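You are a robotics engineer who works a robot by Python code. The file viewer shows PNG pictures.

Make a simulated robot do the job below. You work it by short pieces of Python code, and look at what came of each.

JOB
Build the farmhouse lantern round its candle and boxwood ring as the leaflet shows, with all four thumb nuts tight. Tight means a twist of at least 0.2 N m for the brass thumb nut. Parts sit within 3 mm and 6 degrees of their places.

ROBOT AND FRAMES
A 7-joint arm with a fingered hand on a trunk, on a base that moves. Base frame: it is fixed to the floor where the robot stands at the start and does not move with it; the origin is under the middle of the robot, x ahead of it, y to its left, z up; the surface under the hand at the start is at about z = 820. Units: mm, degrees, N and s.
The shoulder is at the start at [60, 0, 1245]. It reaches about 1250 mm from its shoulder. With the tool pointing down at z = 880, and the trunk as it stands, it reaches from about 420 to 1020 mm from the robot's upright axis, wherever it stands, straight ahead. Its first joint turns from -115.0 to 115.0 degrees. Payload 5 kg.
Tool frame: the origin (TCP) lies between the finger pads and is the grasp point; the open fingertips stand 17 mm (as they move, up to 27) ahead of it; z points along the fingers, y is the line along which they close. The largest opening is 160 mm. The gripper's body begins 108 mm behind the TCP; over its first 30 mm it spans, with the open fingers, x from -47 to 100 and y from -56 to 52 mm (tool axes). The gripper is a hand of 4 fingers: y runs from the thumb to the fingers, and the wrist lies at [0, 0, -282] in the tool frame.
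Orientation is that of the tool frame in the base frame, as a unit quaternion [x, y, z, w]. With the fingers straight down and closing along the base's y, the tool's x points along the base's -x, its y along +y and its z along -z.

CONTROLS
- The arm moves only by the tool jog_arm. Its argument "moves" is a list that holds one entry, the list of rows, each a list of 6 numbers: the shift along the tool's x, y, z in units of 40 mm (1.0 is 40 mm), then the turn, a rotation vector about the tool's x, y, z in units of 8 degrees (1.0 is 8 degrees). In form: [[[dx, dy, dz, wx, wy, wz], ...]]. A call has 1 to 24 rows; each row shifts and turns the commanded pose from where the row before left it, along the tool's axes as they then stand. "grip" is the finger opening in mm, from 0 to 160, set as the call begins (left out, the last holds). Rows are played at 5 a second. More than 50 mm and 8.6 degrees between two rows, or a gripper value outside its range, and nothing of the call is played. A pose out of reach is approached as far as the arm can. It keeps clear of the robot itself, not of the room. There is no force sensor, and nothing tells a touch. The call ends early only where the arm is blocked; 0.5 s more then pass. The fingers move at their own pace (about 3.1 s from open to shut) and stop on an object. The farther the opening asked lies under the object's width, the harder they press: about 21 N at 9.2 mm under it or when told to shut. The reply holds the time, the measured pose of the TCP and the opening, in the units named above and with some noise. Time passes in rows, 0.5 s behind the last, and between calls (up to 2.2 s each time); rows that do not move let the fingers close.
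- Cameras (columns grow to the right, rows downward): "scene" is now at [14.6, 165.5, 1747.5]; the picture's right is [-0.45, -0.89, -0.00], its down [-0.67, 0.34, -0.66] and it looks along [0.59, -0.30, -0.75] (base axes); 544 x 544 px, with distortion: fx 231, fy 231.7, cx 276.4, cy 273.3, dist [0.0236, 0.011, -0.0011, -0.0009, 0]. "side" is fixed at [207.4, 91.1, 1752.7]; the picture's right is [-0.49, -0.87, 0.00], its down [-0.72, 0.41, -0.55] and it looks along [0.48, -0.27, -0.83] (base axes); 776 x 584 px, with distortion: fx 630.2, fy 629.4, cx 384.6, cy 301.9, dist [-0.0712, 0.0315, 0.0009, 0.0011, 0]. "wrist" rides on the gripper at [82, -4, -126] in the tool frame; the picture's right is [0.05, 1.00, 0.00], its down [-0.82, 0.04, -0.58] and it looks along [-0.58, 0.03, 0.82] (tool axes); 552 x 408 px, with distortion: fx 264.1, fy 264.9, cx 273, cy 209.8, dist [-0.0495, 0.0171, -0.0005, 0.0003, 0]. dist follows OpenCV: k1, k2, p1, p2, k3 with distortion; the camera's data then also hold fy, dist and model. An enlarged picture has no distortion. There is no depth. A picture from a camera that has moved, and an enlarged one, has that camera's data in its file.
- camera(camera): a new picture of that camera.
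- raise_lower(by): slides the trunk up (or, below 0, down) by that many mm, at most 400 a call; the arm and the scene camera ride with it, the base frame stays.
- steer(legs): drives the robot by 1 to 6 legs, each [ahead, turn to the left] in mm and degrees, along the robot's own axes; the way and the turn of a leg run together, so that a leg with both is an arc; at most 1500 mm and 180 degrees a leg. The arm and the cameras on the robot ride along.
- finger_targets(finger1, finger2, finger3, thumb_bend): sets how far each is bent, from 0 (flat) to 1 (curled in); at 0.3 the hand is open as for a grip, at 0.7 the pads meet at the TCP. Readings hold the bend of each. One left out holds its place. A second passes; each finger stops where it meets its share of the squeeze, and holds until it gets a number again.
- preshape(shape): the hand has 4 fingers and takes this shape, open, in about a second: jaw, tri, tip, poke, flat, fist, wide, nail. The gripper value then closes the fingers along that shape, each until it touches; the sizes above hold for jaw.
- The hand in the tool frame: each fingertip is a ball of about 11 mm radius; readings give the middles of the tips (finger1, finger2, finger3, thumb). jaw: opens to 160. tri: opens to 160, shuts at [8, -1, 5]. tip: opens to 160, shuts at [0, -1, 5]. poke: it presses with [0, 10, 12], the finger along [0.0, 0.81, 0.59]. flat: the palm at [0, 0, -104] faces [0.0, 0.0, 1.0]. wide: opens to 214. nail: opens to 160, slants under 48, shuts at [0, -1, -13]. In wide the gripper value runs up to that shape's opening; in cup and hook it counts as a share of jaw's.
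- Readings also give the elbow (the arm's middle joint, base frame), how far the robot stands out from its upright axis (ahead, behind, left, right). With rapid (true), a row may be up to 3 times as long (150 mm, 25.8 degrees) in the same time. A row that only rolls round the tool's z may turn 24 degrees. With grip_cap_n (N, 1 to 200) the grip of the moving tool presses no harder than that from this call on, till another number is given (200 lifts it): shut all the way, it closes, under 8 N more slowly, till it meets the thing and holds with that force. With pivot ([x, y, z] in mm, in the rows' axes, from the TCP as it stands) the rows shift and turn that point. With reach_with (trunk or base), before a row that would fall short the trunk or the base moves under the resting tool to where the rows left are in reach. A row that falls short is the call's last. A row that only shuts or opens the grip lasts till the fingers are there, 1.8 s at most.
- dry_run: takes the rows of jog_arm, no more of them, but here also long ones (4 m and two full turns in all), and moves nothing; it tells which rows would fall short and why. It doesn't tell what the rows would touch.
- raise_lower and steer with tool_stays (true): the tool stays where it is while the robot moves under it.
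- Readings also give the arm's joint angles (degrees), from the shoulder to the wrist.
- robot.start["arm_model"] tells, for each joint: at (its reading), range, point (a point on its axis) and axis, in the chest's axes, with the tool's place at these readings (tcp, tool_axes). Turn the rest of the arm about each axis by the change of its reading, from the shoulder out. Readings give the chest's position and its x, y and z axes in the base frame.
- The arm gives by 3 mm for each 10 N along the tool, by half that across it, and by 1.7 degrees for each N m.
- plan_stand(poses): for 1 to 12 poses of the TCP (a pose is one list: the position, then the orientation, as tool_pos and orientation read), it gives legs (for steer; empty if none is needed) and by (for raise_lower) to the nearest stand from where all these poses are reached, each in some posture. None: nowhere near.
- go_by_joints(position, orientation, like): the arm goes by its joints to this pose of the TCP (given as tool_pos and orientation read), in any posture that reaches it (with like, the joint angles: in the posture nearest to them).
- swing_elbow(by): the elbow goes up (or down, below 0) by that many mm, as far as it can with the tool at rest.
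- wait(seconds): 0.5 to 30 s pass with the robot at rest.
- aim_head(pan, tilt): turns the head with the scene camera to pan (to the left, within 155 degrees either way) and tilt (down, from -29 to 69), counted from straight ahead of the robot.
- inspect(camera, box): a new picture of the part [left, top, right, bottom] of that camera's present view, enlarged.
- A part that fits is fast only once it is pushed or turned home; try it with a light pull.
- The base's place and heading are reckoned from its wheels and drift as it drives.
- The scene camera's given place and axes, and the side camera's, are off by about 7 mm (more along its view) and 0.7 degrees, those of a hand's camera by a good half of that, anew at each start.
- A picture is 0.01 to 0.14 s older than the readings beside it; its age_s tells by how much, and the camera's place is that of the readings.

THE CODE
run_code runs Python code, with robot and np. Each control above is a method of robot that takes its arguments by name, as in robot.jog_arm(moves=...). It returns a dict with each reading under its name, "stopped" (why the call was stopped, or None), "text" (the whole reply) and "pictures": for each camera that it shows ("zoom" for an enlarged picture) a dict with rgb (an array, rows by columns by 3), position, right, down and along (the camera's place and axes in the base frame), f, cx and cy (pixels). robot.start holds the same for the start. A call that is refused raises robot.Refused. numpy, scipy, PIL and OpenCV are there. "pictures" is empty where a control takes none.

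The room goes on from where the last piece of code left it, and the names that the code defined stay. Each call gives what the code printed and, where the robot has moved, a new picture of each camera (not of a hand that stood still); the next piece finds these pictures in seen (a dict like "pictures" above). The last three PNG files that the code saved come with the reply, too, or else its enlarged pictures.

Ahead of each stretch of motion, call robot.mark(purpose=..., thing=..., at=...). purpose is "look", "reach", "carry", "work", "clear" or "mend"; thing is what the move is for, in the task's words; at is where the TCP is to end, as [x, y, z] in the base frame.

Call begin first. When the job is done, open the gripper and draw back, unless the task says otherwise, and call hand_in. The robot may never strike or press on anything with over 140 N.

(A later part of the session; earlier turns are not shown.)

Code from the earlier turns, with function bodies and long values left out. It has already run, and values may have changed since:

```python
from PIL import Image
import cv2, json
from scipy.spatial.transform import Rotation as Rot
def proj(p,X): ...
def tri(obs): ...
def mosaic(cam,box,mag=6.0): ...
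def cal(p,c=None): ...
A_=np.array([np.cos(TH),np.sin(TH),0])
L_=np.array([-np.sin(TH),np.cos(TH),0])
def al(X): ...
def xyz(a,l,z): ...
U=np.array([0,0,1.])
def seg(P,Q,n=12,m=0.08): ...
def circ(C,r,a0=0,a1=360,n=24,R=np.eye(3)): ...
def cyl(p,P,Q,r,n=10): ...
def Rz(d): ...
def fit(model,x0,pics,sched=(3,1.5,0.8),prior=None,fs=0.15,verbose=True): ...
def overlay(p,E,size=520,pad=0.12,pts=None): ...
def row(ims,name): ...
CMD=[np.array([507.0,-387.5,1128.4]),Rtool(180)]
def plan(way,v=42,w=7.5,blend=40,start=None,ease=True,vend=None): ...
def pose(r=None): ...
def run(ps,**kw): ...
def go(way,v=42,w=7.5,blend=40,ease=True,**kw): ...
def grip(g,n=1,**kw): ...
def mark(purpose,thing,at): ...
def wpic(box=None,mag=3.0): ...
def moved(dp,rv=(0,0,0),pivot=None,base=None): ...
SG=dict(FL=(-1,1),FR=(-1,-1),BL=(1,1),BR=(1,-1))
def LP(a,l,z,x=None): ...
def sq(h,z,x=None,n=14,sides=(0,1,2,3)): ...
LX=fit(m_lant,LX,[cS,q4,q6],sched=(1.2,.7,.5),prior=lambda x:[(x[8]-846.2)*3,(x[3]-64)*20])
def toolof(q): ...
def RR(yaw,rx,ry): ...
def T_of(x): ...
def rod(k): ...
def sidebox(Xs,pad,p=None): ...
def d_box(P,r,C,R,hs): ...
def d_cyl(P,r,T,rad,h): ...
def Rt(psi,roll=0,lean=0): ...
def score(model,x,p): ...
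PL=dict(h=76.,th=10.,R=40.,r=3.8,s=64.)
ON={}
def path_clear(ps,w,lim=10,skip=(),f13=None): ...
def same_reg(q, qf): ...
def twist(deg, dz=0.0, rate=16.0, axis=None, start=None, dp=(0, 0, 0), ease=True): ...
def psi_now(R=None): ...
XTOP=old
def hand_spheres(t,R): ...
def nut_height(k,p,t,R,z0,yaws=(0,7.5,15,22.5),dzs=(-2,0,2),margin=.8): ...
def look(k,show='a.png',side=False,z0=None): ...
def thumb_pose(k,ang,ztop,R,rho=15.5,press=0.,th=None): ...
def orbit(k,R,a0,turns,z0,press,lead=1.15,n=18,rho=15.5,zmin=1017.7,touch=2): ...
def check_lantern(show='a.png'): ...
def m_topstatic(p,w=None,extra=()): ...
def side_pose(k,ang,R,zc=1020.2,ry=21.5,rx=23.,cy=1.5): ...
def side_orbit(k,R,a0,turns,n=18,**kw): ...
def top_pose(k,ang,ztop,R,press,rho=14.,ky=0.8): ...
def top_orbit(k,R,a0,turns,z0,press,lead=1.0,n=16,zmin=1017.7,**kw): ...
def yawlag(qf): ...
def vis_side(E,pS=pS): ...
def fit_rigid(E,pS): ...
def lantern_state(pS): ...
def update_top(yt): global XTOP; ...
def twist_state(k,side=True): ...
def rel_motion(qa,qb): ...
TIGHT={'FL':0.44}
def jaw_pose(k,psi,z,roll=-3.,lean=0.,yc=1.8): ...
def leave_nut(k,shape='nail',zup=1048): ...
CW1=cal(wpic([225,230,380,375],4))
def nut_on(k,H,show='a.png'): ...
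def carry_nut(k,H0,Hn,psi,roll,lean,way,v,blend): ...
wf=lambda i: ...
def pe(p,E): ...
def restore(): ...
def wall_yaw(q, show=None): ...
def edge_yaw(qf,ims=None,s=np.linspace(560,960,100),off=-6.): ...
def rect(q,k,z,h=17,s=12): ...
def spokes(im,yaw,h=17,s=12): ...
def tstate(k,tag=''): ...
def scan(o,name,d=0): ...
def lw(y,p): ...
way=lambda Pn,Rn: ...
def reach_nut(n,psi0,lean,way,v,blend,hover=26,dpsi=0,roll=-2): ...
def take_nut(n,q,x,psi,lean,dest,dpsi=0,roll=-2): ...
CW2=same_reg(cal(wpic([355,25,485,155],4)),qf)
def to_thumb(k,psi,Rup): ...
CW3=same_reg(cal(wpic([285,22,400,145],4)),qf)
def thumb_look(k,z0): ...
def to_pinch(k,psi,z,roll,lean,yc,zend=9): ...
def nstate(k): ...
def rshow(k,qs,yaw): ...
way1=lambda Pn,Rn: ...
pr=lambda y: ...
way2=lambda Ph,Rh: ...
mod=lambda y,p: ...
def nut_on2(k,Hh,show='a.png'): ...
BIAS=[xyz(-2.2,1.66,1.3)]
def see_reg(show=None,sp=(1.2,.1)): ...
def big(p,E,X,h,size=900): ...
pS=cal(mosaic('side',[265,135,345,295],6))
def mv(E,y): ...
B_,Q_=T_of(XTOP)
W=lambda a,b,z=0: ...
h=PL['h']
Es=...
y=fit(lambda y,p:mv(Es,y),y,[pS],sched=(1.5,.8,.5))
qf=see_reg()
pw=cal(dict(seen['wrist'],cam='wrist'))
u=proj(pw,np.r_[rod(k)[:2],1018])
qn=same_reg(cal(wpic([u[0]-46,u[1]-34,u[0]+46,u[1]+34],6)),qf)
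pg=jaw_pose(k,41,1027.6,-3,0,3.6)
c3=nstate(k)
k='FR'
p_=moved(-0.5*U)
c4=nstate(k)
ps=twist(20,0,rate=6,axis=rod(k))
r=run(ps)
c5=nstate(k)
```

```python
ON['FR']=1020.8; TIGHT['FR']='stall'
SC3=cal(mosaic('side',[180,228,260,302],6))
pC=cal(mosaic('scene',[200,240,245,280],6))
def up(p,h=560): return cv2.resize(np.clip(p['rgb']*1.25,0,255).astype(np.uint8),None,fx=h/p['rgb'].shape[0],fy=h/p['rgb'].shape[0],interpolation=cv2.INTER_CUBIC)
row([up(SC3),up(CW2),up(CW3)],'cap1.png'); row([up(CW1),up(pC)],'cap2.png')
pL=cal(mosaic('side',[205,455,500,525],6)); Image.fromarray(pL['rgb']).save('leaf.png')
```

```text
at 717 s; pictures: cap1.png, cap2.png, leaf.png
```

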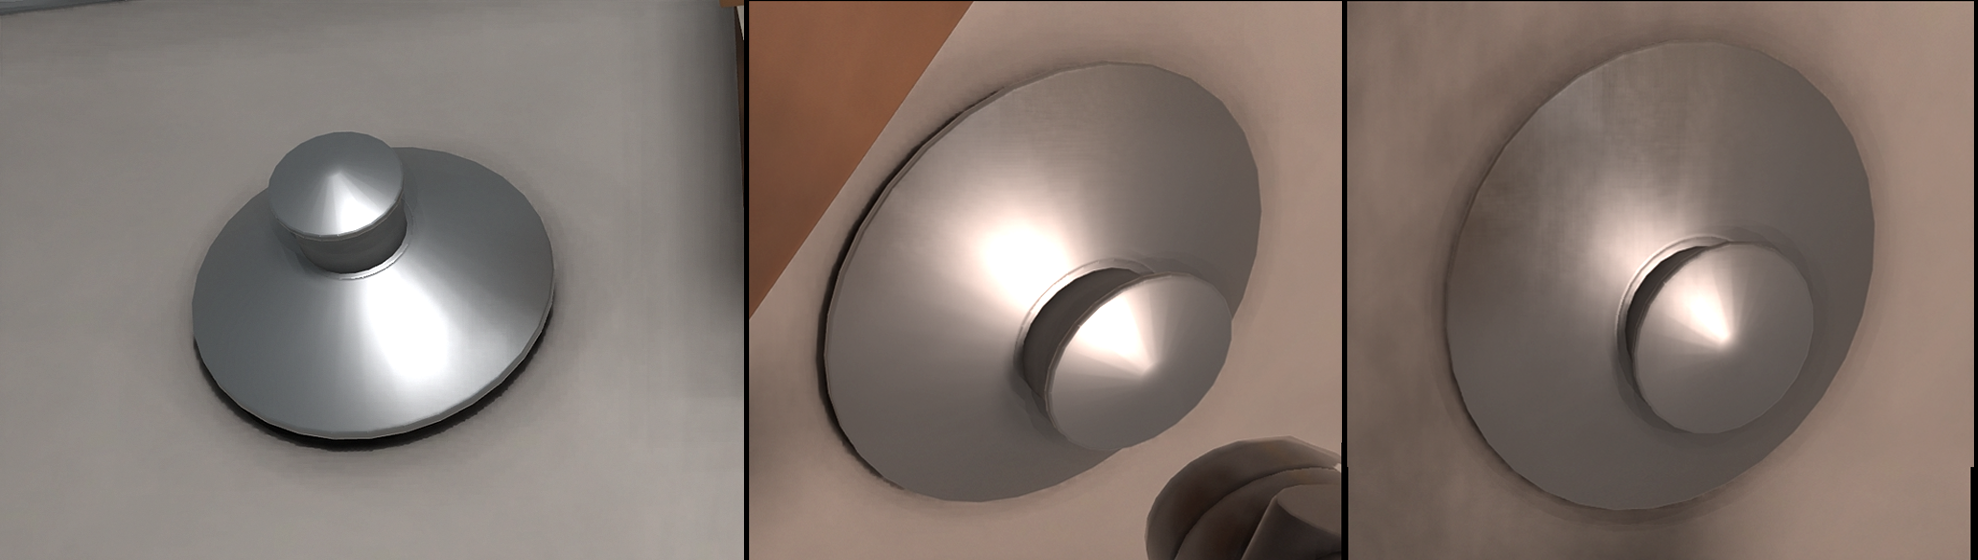

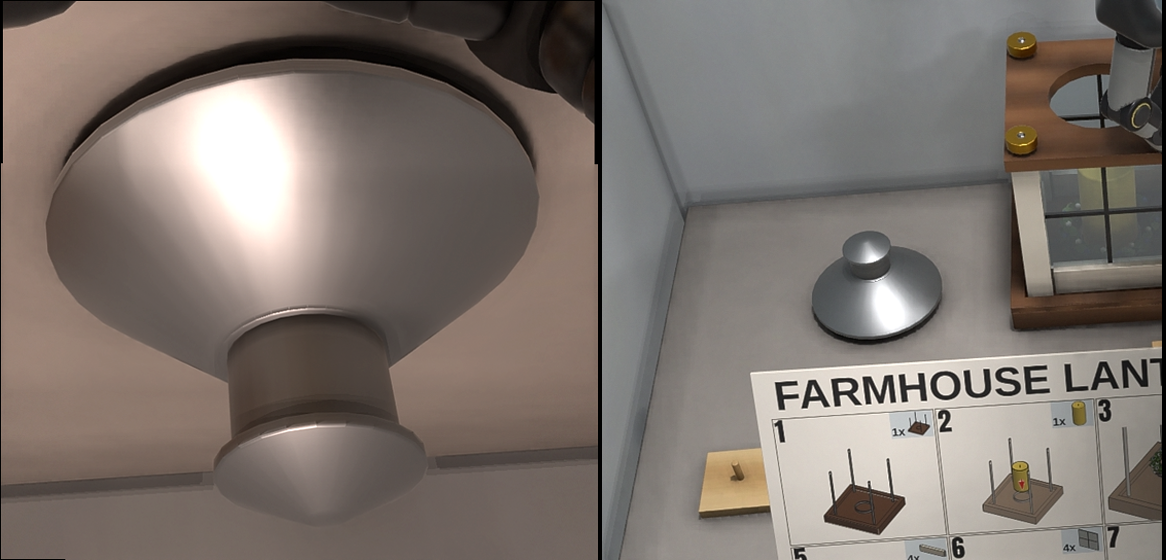

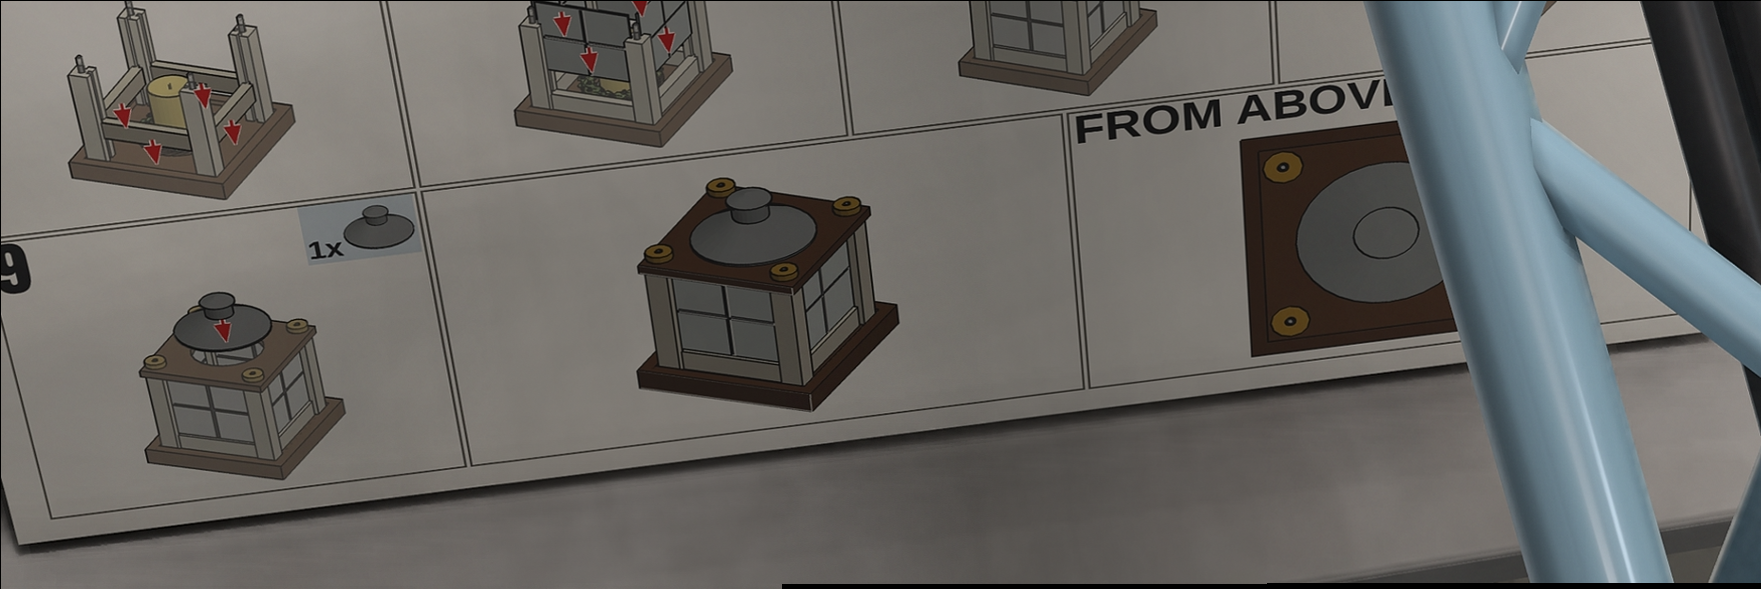

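```python
def tri_(obs): return tri(obs)
def px(p,u,v,x0=0,h=560): s=p['rgb'].shape[0]/h; return ((u-x0)*s,v*s)
w0=up(SC3).shape[1]+4; w1=up(CW2).shape[1]+4
apex=tri([(SC3,px(SC3,336,172)),(CW2,px(CW2,1150,372,w0)),(CW3,px(CW3,1727,341,w0+w1)),(CW1,px(CW1,322,525))]); print(apex)
ap=apex[0] if isinstance(apex,tuple) else apex; print(al(ap))
CD=dict(R=55.,z1=827.,t1=2.,rn=17.,z2=857.,rh=20.,z3=880.,t3=2.)
def m_cap(C,Q,p,D,parts=('rim','neck','head','foot')):
    # C: centre of the rim's underside
    o=Q.T@(p['position']-C); az=np.degrees(np.arctan2(o[1],o[0])); dh=np.hypot(*o[:2]); E=[]; P=lambda z:C+Q[:,2]*(z-D['z1'])
    def half(r): return np.degrees(np.arccos(min(1,r/max(dh,1e-6)))) if dh>r else 0
    if 'rim' in parts:
        h=half(D['R'])
        if h>15: E.append(circ(P(D['z1']),D['R'],az-h+10,az+h-10,n=20,R=Q))
        E.append(circ(P(D['z1']+D['t1']),D['R'],az+h+8,az+360-h-8,n=36,R=Q))
    if 'head' in parts:
        h=half(D['rh'])
        if h>15: E.append(circ(P(D['z3']),D['rh'],az-h+10,az+h-10,n=12,R=Q))
        E.append(circ(P(D['z3']+D['t3']),D['rh'],az+h+8,az+360-h-8,n=20,R=Q))
    if 'foot' in parts: E.append(circ(P(D['z2']),D['rn'],az-60,az+60,n=12,R=Q))
    if 'neck' in parts and dh>D['rn']+30: E.append(cyl(p,P(D['z2']+2),P(D['z3']-7),D['rn'],5))
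    return np.vstack(E)
keys=['R','z1','t1','rn','z2','rh','z3','t3']; pics=[SC3,CW1,CW2,CW3]
for i,p in enumerate(pics): p['idx']=i
def modc(y,p):
    D=dict(zip(keys,y[2:10])); sh=y[10+3*(p['idx']-1):13+3*(p['idx']-1)] if p['idx']>0 else np.zeros(3)
    return m_cap(np.r_[y[:2],D['z1']]+sh,np.eye(3),p,D)
y0=np.r_[ap[:2],[CD[k_] for k_ in keys],np.zeros(9)]
row([overlay(p,modc(y0,p),450,.1) for p in pics],'a.png')
```

```text
(array([958.18,  14.55, 893.08]), [1.3, 0.8, 1.3, 2.2])
[889.32 356.97 893.08]
at 717 s; pictures: a.png
```

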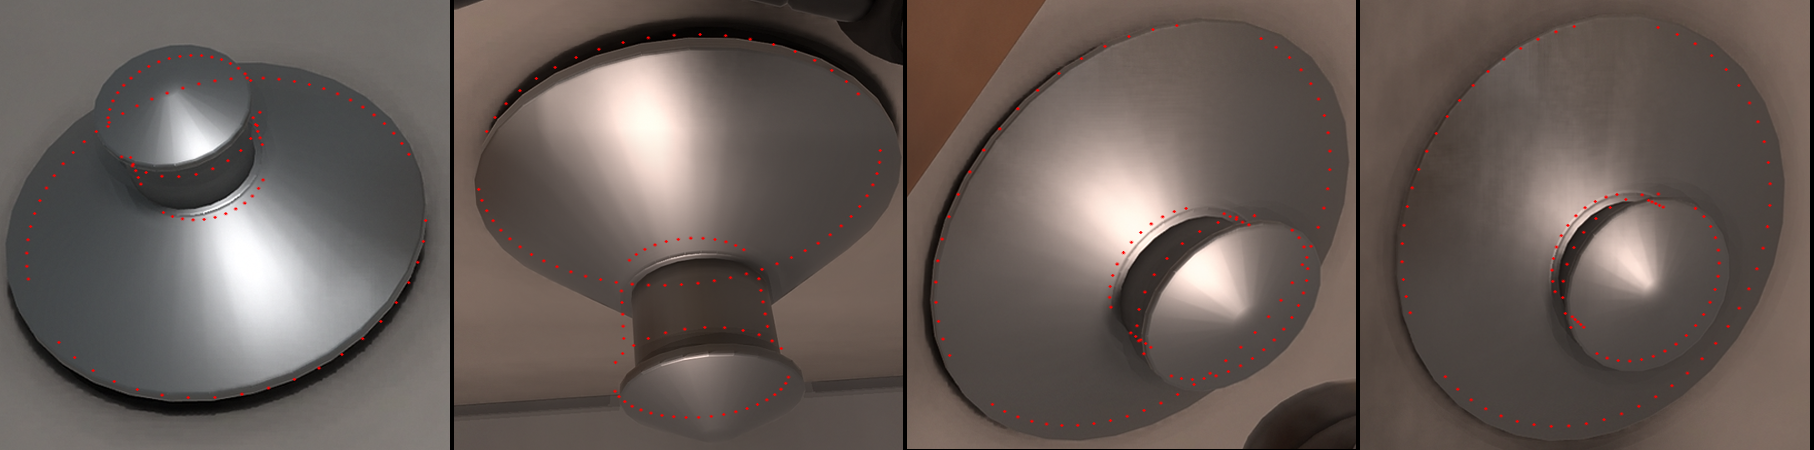

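```python
def cap_vis(E,C,Q,p,D,ztip=894.):
    o=Q.T@(p['position']-C); X=(E[:,:3]-C)@Q; d=o-X; d/=np.linalg.norm(d,axis=1)[:,None]; s=np.arange(2.5,130,1.)
    P=X[:,None]+s[None,:,None]*d[:,None]; z=P[...,2]+D['z1']; r=np.hypot(P[...,0],P[...,1])
    zs=[D['z1']-1e-3,D['z1'],D['z1']+D['t1'],D['z2'],D['z3']-1e-3,D['z3'],D['z3']+D['t3'],ztip]; rs=[0,D['R'],D['R'],D['rn'],D['rn'],D['rh'],D['rh'],0]
    return ~(r<np.interp(z,zs,rs,left=0,right=0)-.25).any(1)
y=np.r_[ap[:2]+xyz(1.5,0,0)[:2],57.5,830,2,16,862,20.3,884.5,2,np.zeros(9)]
for sched in ((4,2.5),(2,1.2),(.9,.6)):
    D=dict(zip(keys,y[2:10])); M={p['idx']:cap_vis(modc(y,p),np.r_[y[:2],D['z1']]+(y[7+3*p['idx']:10+3*p['idx']] if p['idx'] else 0),np.eye(3),p,D) for p in pics}
    mod=lambda y,p:modc(y,p)[M[p['idx']]]
    y=fit(mod,y,pics,sched=sched,prior=lambda y:np.r_[y[10:]*.15,(y[4]-2)*.3,(y[9]-2)*.3],verbose=sched[0]<1)
CD=dict(zip(keys,y[2:10])); print(al(np.r_[y[:2],0]),{k_:round(v,2) for k_,v in CD.items()},y[10:].round(1))
row([overlay(p,mod(y,p),480,.1) for p in pics],'a.png')
```

```text
side found 96 / 102 inl 86 med 0.05
  wrist found 88 / 88 inl 85 med 0.07
  wrist found 93 / 102 inl 83 med 0.08
  wrist found 99 / 102 inl 77 med 0.14
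[890.38 359.28   0.  ] {'R': np.float64(57.84), 'z1': np.float64(828.38), 't1': np.float64(3.03), 'rn': np.float64(16.94), 'z2': np.float64(860.66), 'rh': np.float64(20.9), 'z3': np.float64(884.95), 't3': np.float64(-0.48)} [ 1.2 -0.6  0.2 -0.6 -0.2 -0.1 -0.5 -0.3 -1.1]
at 717 s; pictures: a.png
```

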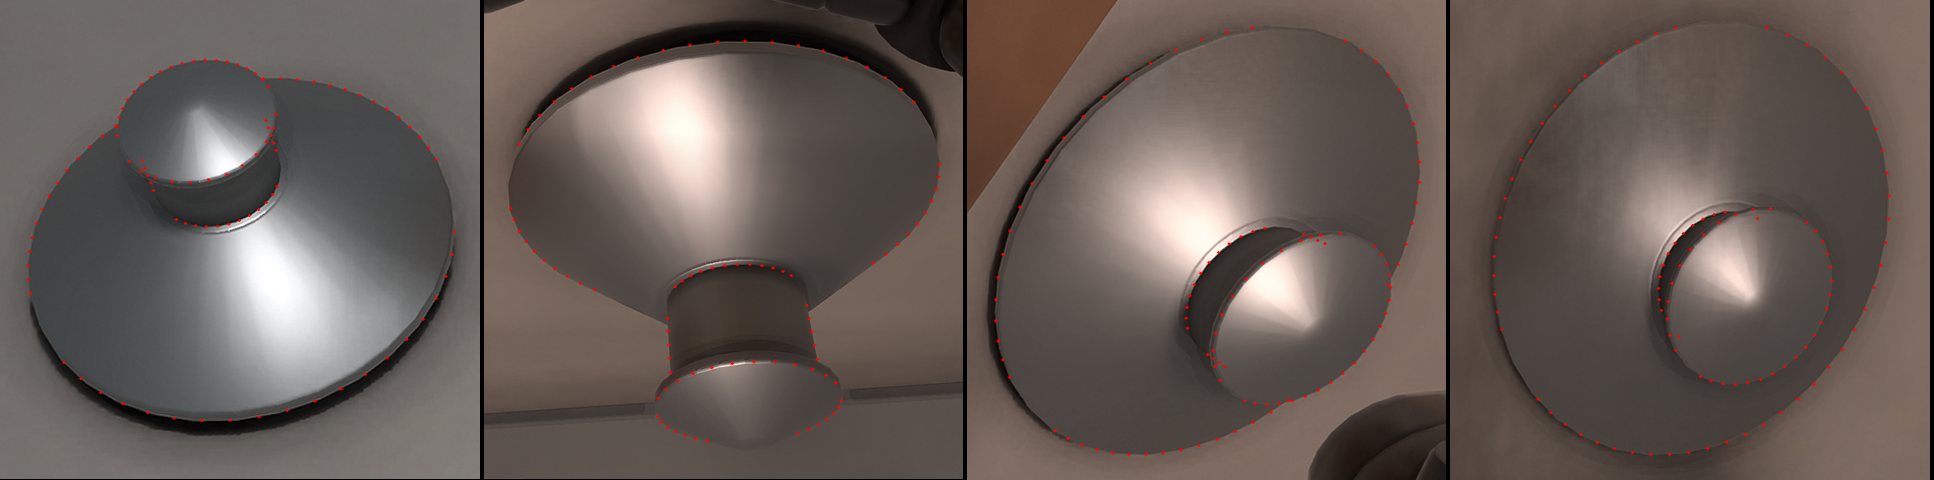

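```python
CD['t3']=0.0; CD['z3']=884.7; CD={k_:float(v) for k_,v in CD.items()}
CAPC=np.r_[y[:2],CD['z1']]; CAPX=CAPC.copy()
Rg=Rt(120,-3,0); YC=1.8
Pg=np.r_[CAPC[:2],872.0]-Rg@[0,YC,5.3]
p1=(CMD[0]+32*U,CMD[1])
ps0=[moved(1.5*U),moved(9*U)]
ps=ps0+plan([p1,(xyz(872,290,1062),Rt(85,-3,0)),(Pg+xyz(-2,-8,75),Rt(117,-3,0)),(Pg+12*U,Rg)],v=[16,36,36,18],w=8,blend=[16,50,30],start=ps0[-1])
print(len(ps),path_clear(ps[2:],lambda i:min(62,34+10*i),20))
mark('reach','cap',Pg)
r=run(ps,grip=62,grip_cap_n=200); print(r['fingertips'])
def see_cap(C0,Q0=np.eye(3),free=False,qf=None,side=False,zp=.15,show='a.png'):
    q=qf or cal(wpic([100,20,450,330],3)); pics=[q]; t,R=toolof(q)
    if side: pics.append(cal(mosaic('side',sidebox([C0+20*U],45),6)))
    Cs,rs=hand_spheres(t,R); M={}
    for p in pics:
        E=m_cap(C0,Q0,p,CD); o=p['position']; keep=np.linalg.norm(Cs-o,axis=1)>45
        if p['cam']=='wrist': keep[72:]=False
        C,r_=Cs[keep],rs[keep]; d=E[:,:3]-o; L=np.linalg.norm(d,axis=1); d/=L[:,None]; s_=(C-o)@d.T
        M[p['cam']]=cap_vis(E,C0,Q0,p,CD)&~((np.sqrt(np.maximum(((C-o)**2).sum(1)[:,None]-s_**2,0))<r_[:,None]+1.5)&(s_<L[None]+5)&(s_>0)).any(0)
    E0={p['cam']:m_cap(C0,Q0,p,CD)[M[p['cam']]] for p in pics}
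    def mod(y,p):
        Q=RR(0,y[3],y[4]); E=m_cap(C0+y[:3],Q@Q0,p,CD)
        if len(E)==len(M[p['cam']]): return E[M[p['cam']]]
        E=E0[p['cam']]; return np.c_[(E[:,:3]-C0)@Q.T+C0+y[:3],E[:,3:]@Q.T]
    y=fit(mod,np.zeros(5),pics,sched=(4,2,1,.6),prior=lambda y:[y[2]*zp,y[3]*(.03 if free else 5),y[4]*(.03 if free else 5)])
    C,Q=C0+y[:3],RR(0,y[3],y[4])@Q0; H=(R.T@(C-t),R.T@Q); print('  cap',al(C),'axis',np.degrees(al(Q[:,2])[:2]),'in hand',H[0],'neck mid',R.T@(C+Q[:,2]*(872-CD['z1'])-t))
    if show: row([overlay(p,mod(y,p),600,.15) for p in pics],show)
    return C,Q,H,(t,R)
C,Q,H,(t,R)=see_cap(CAPC)
```

```text
21 {'lantern': 17.7, 'rodFR': 15.0, 'nutFR': 8.4, 'cap': 8.7}
 t 721.2 al [890.59 356.22 888.2 ] err(al) [ 1.52 -1.45 -1.  ] rot [-0.18  0.04 -0.16] w 61.4 J [  5  69  11  56 -12  54 -24] stop None
[[29.7, 41.5, 6.7], [-0.1, 40.3, 6.2], [-30.1, 40.5, 6.2], [-0.4, -42.8, 4.3]]
  wrist found 81 / 82 inl 78 med 0.05
  cap [890.93 358.93 827.95] axis [-0.23 -0.08] in hand [ 1.16 -0.6  60.04] neck mid [ 1.14  1.34 16.46]
at 721 s; pictures: scene, wrist, side, a.png
```

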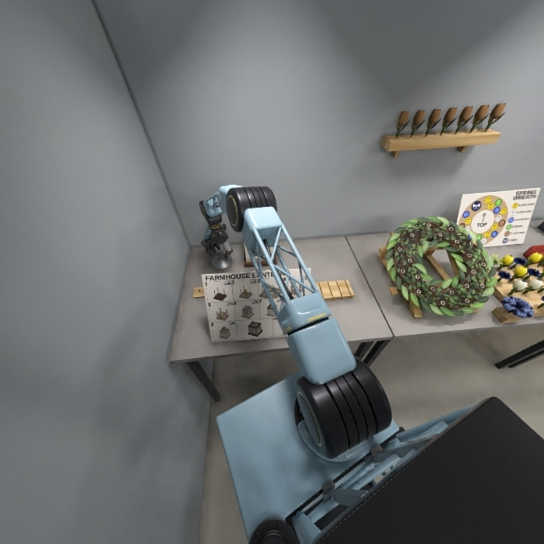

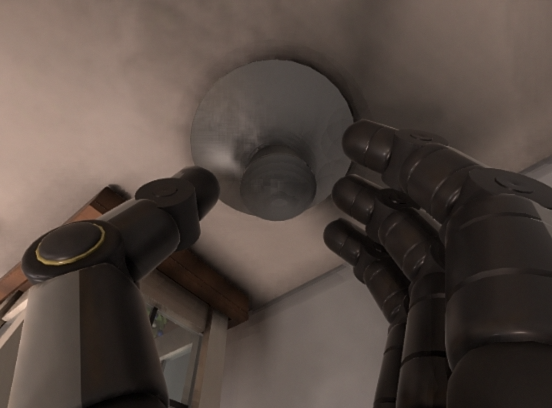

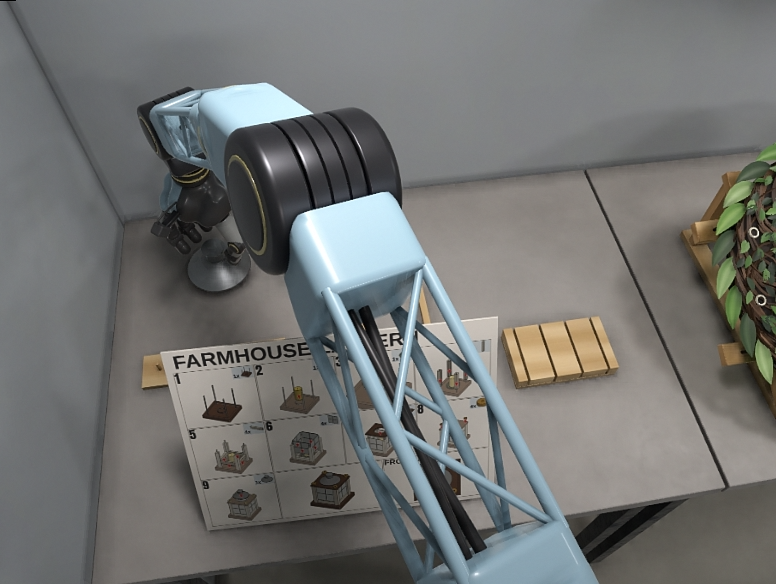

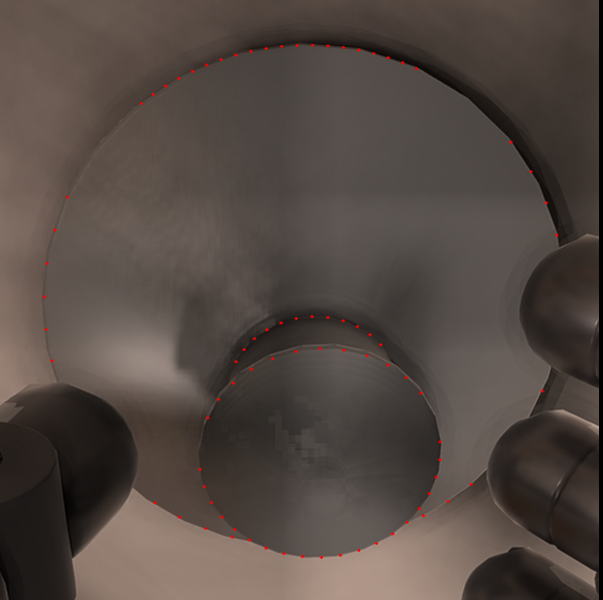

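```python
nm=C+Q[:,2]*(872-CD['z1']); dp=nm-(t+R@[0.2,2.0,5.3]); print(al(dp))
r=go([moved(dp)],v=5)
mark('carry','cap',np.r_[XTOP[:2],1007.8+872-828.4+5.3])
r=grip(20,1,grip_cap_n=14); r=grip(20,2)
C1,Q1,H1,_=see_cap(C,show=None)
r=go([moved(14*U)],v=6); print(r['fingertips'],r['gripper_width'])
t_,R_=pose(); C2,Q2,H2,(t,R)=see_cap(t_+R_@H1[0],R_@H1[1],free=True,zp=.05)
```

```text
[ -0.78   0.48 -11.18]
 t 722.5 al [890.28 356.21 876.3 ] err(al) [ 1.98 -1.94 -1.72] rot [-0.2  -0.07 -0.16] w 61.4 J [  5  69  11  56 -12  53 -24] stop None
 t 723.8 al [890.31 356.11 876.7 ] err(al) [ 2.02 -2.03 -1.32] rot [-0.2  -0.07 -0.16] w 27.5 J [  5  69  11  56 -12  53 -24] stop None
   tips [[29.8, 19.6, 4.8], [-0.1, 27.0, 7.6], [-30.4, 21.2, 4.9], [0.3, -24.8, 4.3]] bend [0.66, 0.62, 0.65, 0.63]
 t 724.3 al [889.61 356.27 878.4 ] err(al) [ 1.31 -1.88  0.38] rot [-0.11 -0.2  -0.26] w 25.8 J [  5  69  11  56 -12  53 -24] stop None
   tips [[30.1, 15.7, 4.2], [0.1, 27.5, 6.9], [-30.1, 16.8, 3.6], [0.1, -24.1, 2.8]] bend [0.68, 0.61, 0.68, 0.63]
  wrist found 72 / 74 inl 64 med 0.11
  cap [891.16 358.83 829.98] axis [-0.3   1.63] in hand [ 0.48  0.53 47.22] neck mid [1.3  3.58 3.71]
 t 725.7 al [889.63 355.96 891.5 ] err(al) [ 1.33 -2.19 -0.52] rot [-0.2  -0.07 -0.32] w 25.3 J [  5  68  11  56 -12  54 -24] stop None
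[[30.1, 15.7, 4.2], [0.1, 27.5, 6.9], [-30.0, 16.2, 4.3], [0.1, -24.1, 2.8]] 25.3
  wrist found 72 / 74 inl 63 med 0.06
  cap [890.48 357.59 843.26] axis [1.47 2.04] in hand [ 0.59 -0.36 48.08] neck mid [0.56 3.67 4.64]
at 726 s; pictures: scene, wrist, side, a.png
```

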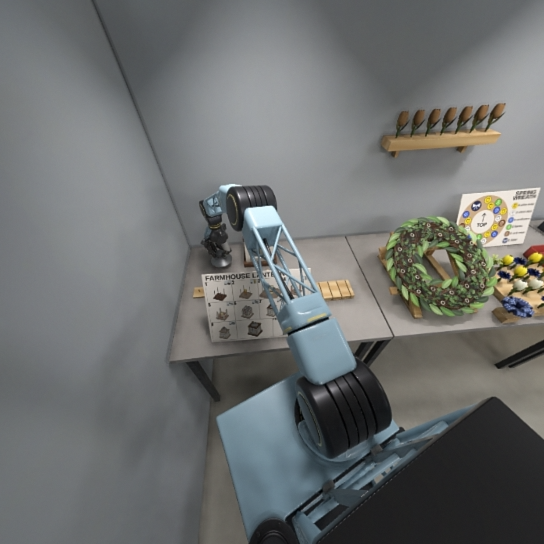

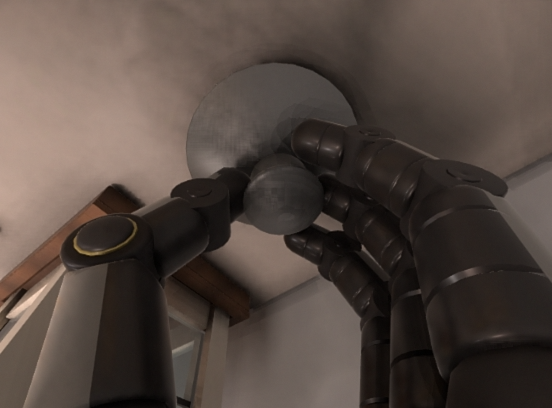

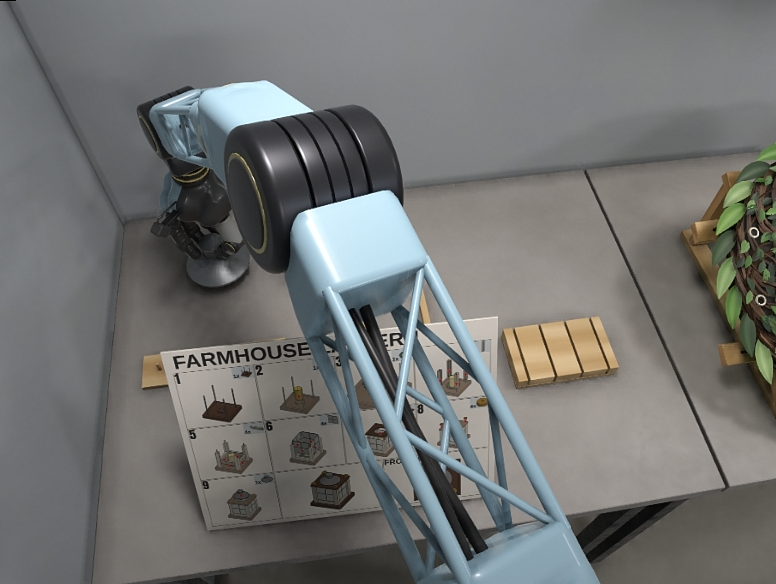

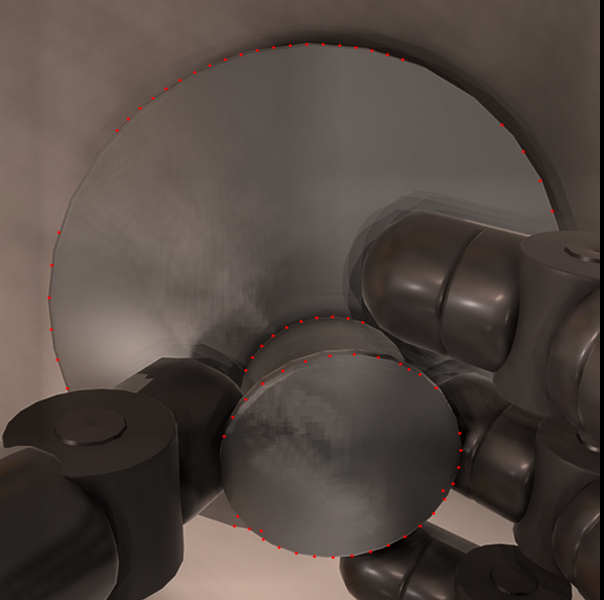

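```python
Hc=H2; CAPX=None
def level(R0,Hc):
    ax=R0@Hc[1][:,2]; v=np.cross(ax,U); return Rot.from_rotvec(v/np.linalg.norm(v)*np.arcsin(np.linalg.norm(v))).as_matrix()@R0
Rp=level(Rt(158,-3,0),Hc); Cp=np.r_[XTOP[:2],1007.8+7.1+4]; Pp=Cp-Rp@Hc[0]
Rm=level(Rt(130,-3,0),Hc)
way=[(xyz(889,350,1010),Rm),(xyz(898,290,1106),level(Rt(142,-3,0),Hc)),(Pp+xyz(0,4,36),Rp),(Pp,Rp)]
ps=plan(way,v=[34,36,34,12],w=6,blend=[45,50,26])
def capclear(t,R):
    C,Q=t+R@Hc[0],R@Hc[1]; P=np.vstack([circ(C,CD['R'],n=36,R=Q)[:,:3],circ(C-7.1*Q[:,2],43,n=36,R=Q)[:,:3]]); r=np.zeros(len(P))
    return min([d_box(P,r,LP(0,0,914),Rz(LX[2]),[79,79,93.8]),d_box(P,r,LP(0,0,836),Rz(LX[2]),[90,90,16])]+[d_cyl(P,r,rod(k_),13,14) for k_ in SG])
print(len(ps),[round(capclear(*p_)) for p_ in ps],path_clear(ps,26,25))
assert min(capclear(*p_) for p_ in ps[:-3])>14
r=run(ps+[ps[-1]]); print(r['fingertips'])
def m_topstatic_cap(p,C,Q):
    E=m_topstatic0(p); return E[cap_vis(E,C,Q,p,CD)&(np.linalg.norm(E[:,:2]-XTOP[:2],axis=1)>50)]
m_topstatic0=m_topstatic
t_,R_=pose(); Cg,Qg=t_+R_@Hc[0],R_@Hc[1]
m_topstatic=lambda p:m_topstatic_cap(p,Cg,Qg)
BIAS[0]=np.zeros(3)
qf=see_reg(sp=(1.2,.05)); t,R=toolof(qf); print('reg',qf['reg'],score(lambda x,p:qf['E'],None,qf),'true-cmd',al(t-CMD[0]))
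C3,Q3,H3,_=see_cap(t+R@Hc[0],R@Hc[1],free=True,qf=qf,side=True,zp=.05)
print('cap - hole',al(C3-XTOP[:3]),'spigot bottom',al(C3-7.1*Q3[:,2]-XTOP[:3]))
```

```text
16 [65, 69, 73, 69, 58, 41, 33, 31, 28, 27, 28, 33, 27, 16, 7, 4] {}
 t 729.5 al [ 921.91  139.02 1066.9 ] err(al) [-0.6  -2.85  0.09] rot [-0.12 -0.22 -0.41] w 24.3 J [ 25  56  22  60 -14  65 -75] stop None
[[29.9, 16.5, 4.3], [0.1, 26.9, 7.5], [-30.0, 17.9, 5.1], [0.0, -24.7, 4.1]]
reg [ 0.73  0.15  0.74 -0.   -0.01  0.01] 31 true-cmd [-0.45 -1.6   0.35]
  wrist found 72 / 74 inl 49 med 0.17
  side found 69 / 69 inl 62 med 0.05
  cap [ 922.18  144.14 1018.75] axis [-0.3  -0.65] in hand [ 0.25 -0.52 48.56] neck mid [0.22 2.92 5.07]
cap - hole [ 0.15 -1.83 10.94] spigot bottom [ 0.19 -1.75  3.84]
at 730 s; pictures: scene, wrist, side, a.png
```

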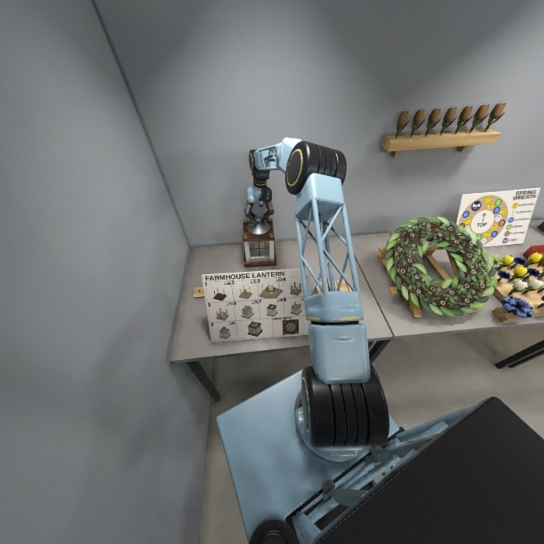

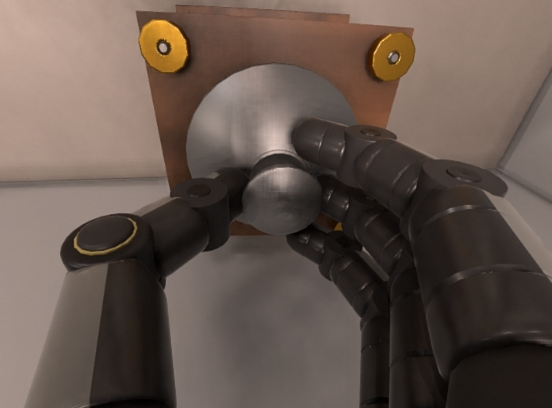

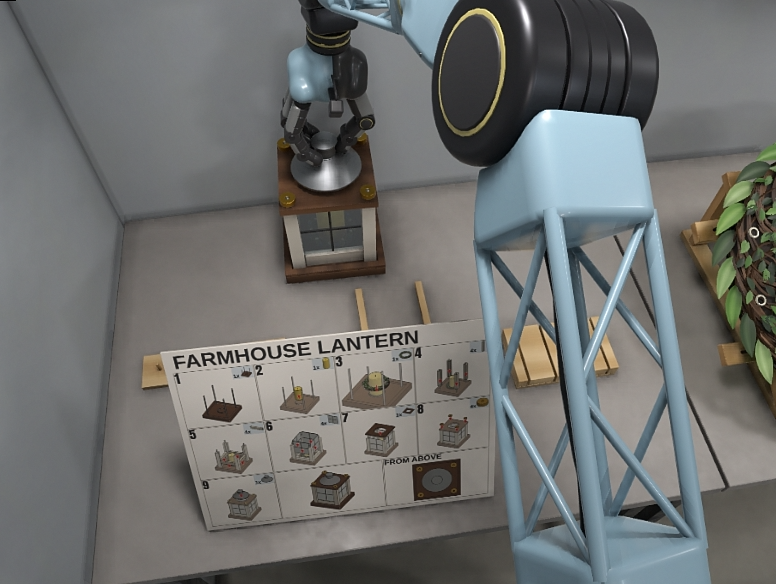

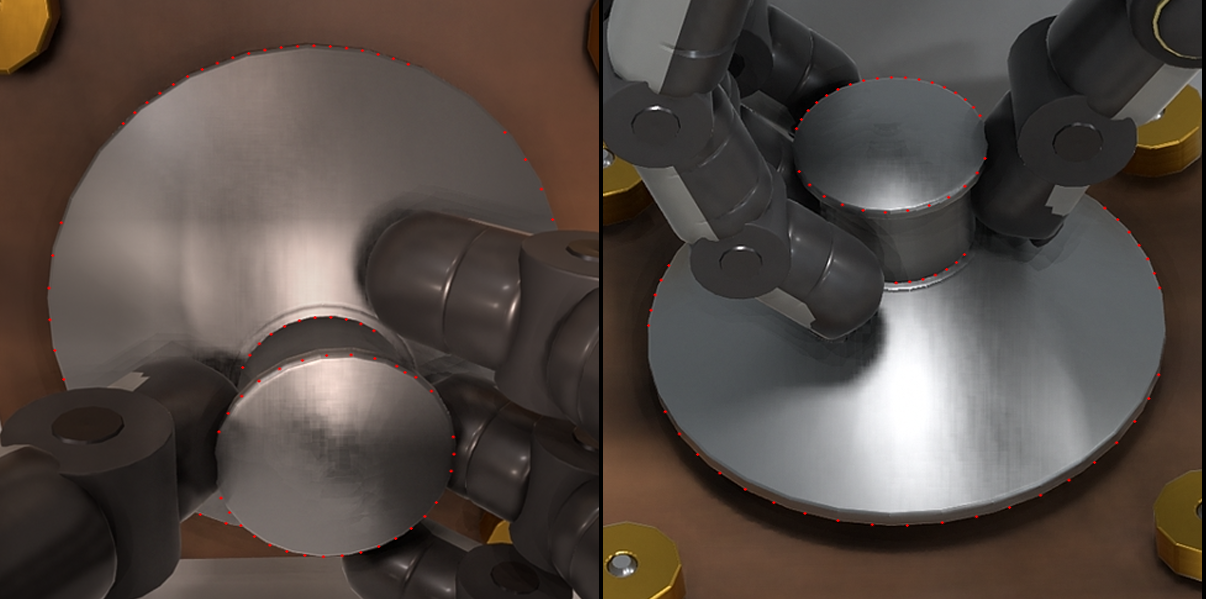

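```python
def plate_now(C,Q,show=None):
    pS=cal(mosaic('side',[262,125,392,290],6)); B_,Q_=T_of(XTOP); W=lambda a,b,z=0:B_+Q_@[a,b,z]; h=PL['h']
    E=np.vstack([seg(W(-h,h),W(45,h),18),seg(W(-h,-h),W(45,-h),18),seg(W(-h,h),W(-h,-h),20),seg(W(-h,h,-11.9),W(-h,-h,-11.9),20)])
    def mod(y,p): D=Rz(y[2]); return np.c_[(E[:,:3]-B_)@D.T+B_+np.r_[y[:2],0],E[:,3:]@D.T]
    y=fit(mod,np.zeros(3),[pS],sched=(2,1,.5)); print('  plate shift',al(np.r_[y[:2],0]),y[2])
    if show: row([overlay(pS,mod(y,pS),800,.1)],show)
    return y
y=plate_now(C3,Q3); XTOP[:2]+=y[:2]; XTOP[3]+=y[2]
y2=fit(lambda y,p:np.vstack([sq(LX[6],LX[5],x=np.r_[LX[:2]+y[:2],LX[2]+y[2],LX[3:]],n=24,sides=(0,)),seg(LP(-LX[6],-LX[6],LX[5],np.r_[LX[:2]+y[:2],LX[2]+y[2]]),LP(20,-LX[6],LX[5],np.r_[LX[:2]+y[:2],LX[2]+y[2]]),12),seg(LP(-LX[6],LX[6],LX[5],np.r_[LX[:2]+y[:2],LX[2]+y[2]]),LP(20,LX[6],LX[5],np.r_[LX[:2]+y[:2],LX[2]+y[2]]),12)]),np.zeros(3),[cal(mosaic('side',[262,195,392,290],6))],sched=(2,1,.5)); print('base',al(np.r_[y2[:2],0]),y2[2]); LX[:2]+=y2[:2]; LX[2]+=y2[2]
print('plate vs base',al(XTOP[:3]-LP(0,0,1007.8)),XTOP[3]-LX[2])
qf=see_reg(sp=(1.2,.05)); t,R=toolof(qf); print('reg',qf['reg'],score(lambda x,p:qf['E'],None,qf),'true-cmd',al(t-CMD[0]))
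Cw,Qw,_,_=see_cap(C3,Q3,free=True,qf=qf,side=False,zp=.05,show=None); print('wrist only: cap - hole',al(Cw-XTOP[:3]))
C3,Q3,H3,_=see_cap(C3,Q3,free=True,qf=qf,side=True,zp=.05,show=None)
d=C3-7.1*Q3[:,2]-XTOP[:3]; print('spigot bottom - hole',al(d))
```

```text
side found 76 / 76 inl 75 med 0.05
  plate shift [ 0.05 -0.02  0.  ] 0.010519281645951842
  side found 48 / 48 inl 48 med 0.04
base [ 0.19 -0.1   0.  ] -0.04171875470758426
plate vs base [-0.58 -0.54  0.01] -0.24219064468265117
reg [ 0.78  0.09  0.73 -0.   -0.01  0.02] 31 true-cmd [-0.39 -1.63  0.35]
  wrist found 68 / 73 inl 55 med 0.12
  cap [ 922.52  144.81 1018.54] axis [-0.6  -1.21] in hand [-0.    0.17 48.83] neck mid [0.18 3.18 5.32]
wrist only: cap - hole [ 0.44 -1.13 10.73]
  wrist found 72 / 73 inl 48 med 0.18
  side found 69 / 69 inl 63 med 0.05
  cap [ 922.28  144.13 1018.7 ] axis [-0.36 -0.63] in hand [ 0.22 -0.5  48.61] neck mid [0.23 2.95 5.12]
spigot bottom - hole [ 0.25 -1.74  3.79]
at 730 s; pictures: 3014_zoom.png, 3015_zoom.png, 3016_zoom.png
```

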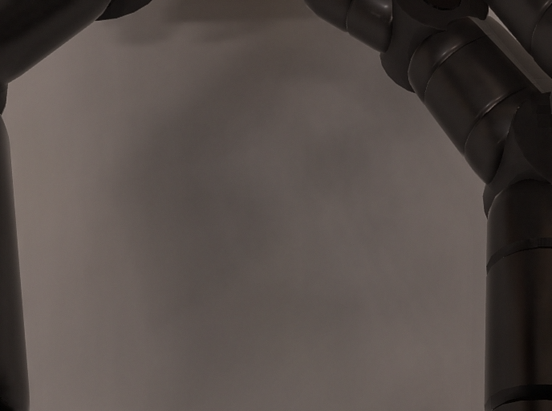

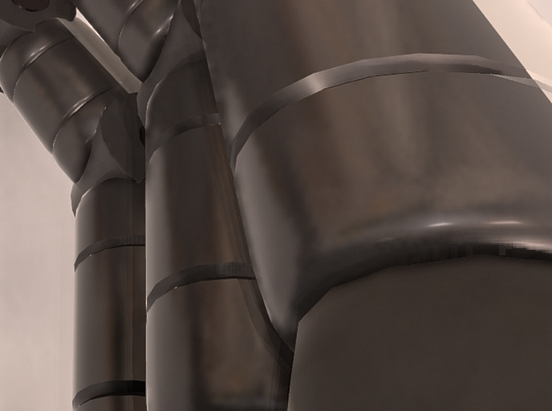

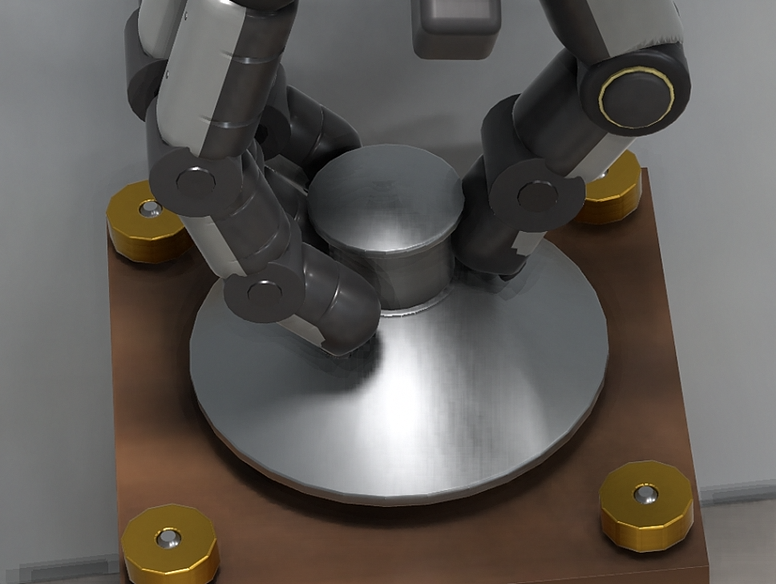

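```python
Hc=H3
c=-0.3*A_+1.6*L_
ps=plan([moved(c-2.0*U),moved(c-7.5*U)],v=[2.0,2.4],blend=.5); r=run(ps+[ps[-1]]); print(r['fingertips'])
def cap_now():
    global Cg,Qg
    t_=CMD[0]+BIAS[0]; Cg,Qg=t_+CMD[1]@Hc[0],CMD[1]@Hc[1]
    qf=see_reg(sp=(1.2,.05)); t,R=toolof(qf); print('  reg',score(lambda x,p:qf['E'],None,qf),'true-cmd',al(t-CMD[0]))
    C,Q,H,_=see_cap(t+R@Hc[0],R@Hc[1],free=True,qf=qf,side=True,zp=.05); print('  rim underside - plate centre',al(C-XTOP[:3])); return C,Q,H
C4,Q4,H4=cap_now()
```

```text
t 731.4 al [ 921.66  141.92 1059.  ] err(al) [-0.56 -1.55 -0.31] rot [-0.12 -0.22 -0.41] w 24.3 J [ 25  57  22  60 -14  65 -74] stop None
[[30.6, 17.5, 5.0], [0.1, 26.9, 7.5], [-30.0, 17.9, 5.1], [0.7, -26.0, 4.2]]
  reg 35 true-cmd [-0.14 -1.49  0.49]
  wrist found 74 / 75 inl 51 med 0.13
  side found 68 / 69 inl 63 med 0.06
  cap [ 922.15  146.32 1010.97] axis [-0.32 -1.39] in hand [ 0.23 -0.14 49.02] neck mid [0.26 2.79 5.5 ]
  rim underside - plate centre [0.07 0.37 3.16]
at 731 s; pictures: scene, wrist, side, a.png
```

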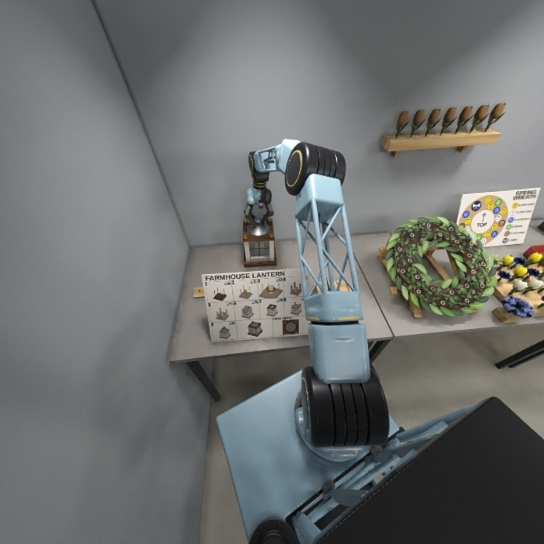

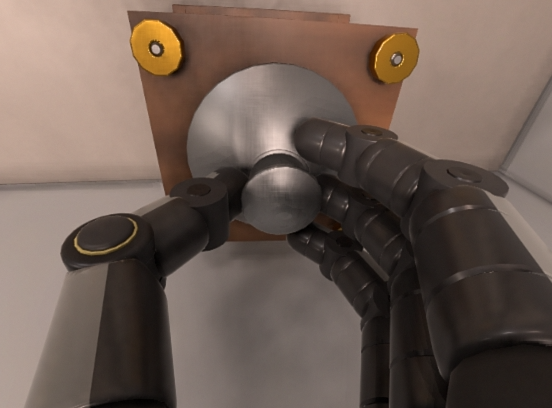

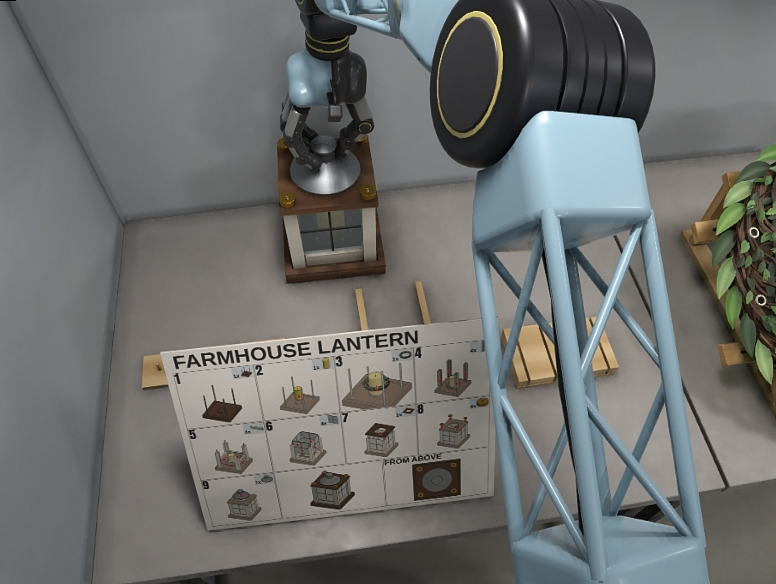

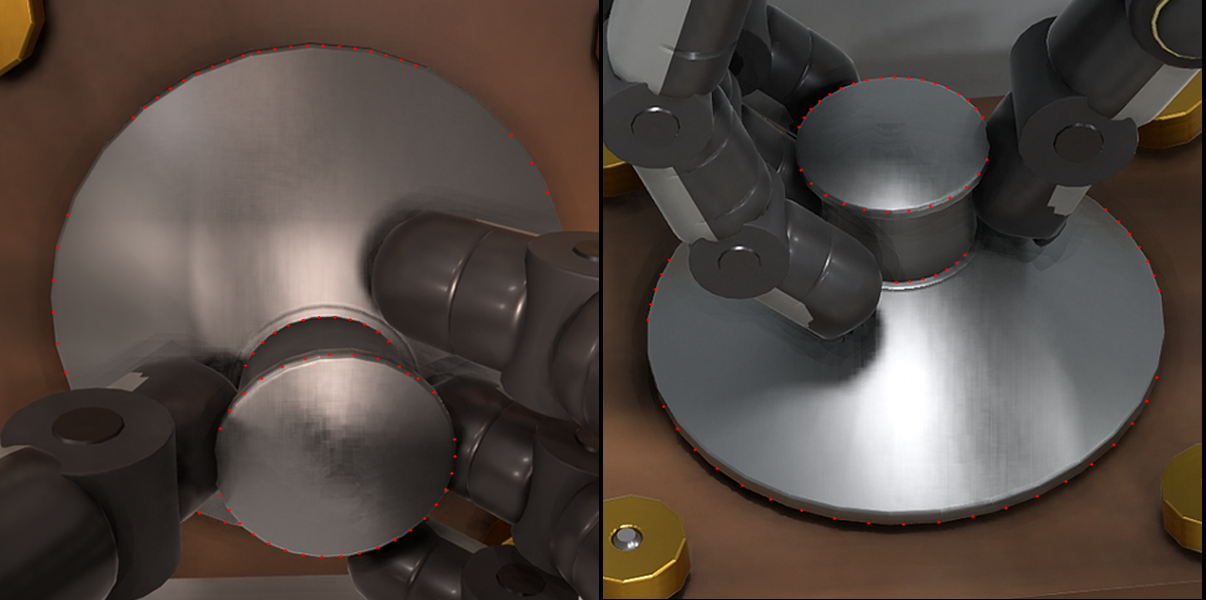

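```python
Hc=H4
mark('work','cap',CMD[0]-6.2*U)
ps=plan([moved(-6.2*U-0.1*L_)],v=2.0); r=run(ps+[ps[-1]]); print(r['fingertips'])
BIAS[0]=BIAS[0]+2.5*U
C5,Q5,H5=cap_now()
```

```text
t 733.1 al [ 922.72  142.22 1056.  ] err(al) [ 0.5  -1.15  2.89] rot [-0.1  -0.33 -0.3 ] w 23.2 J [ 25  57  22  60 -14  64 -74] stop None
[[30.6, 17.5, 5.0], [-0.1, 25.0, 6.4], [-30.0, 17.9, 5.1], [0.3, -24.2, 4.3]]
  reg 35 true-cmd [ 0.47 -0.49  2.37]
  wrist found 74 / 75 inl 51 med 0.15
  side found 69 / 69 inl 62 med 0.07
  cap [ 922.45  145.73 1007.21] axis [-0.25 -0.06] in hand [ 0.58 -1.55 48.33] neck mid [0.52 2.36 4.88]
  rim underside - plate centre [ 0.37 -0.21 -0.6 ]
at 733 s; pictures: scene, wrist, side, a.png
```

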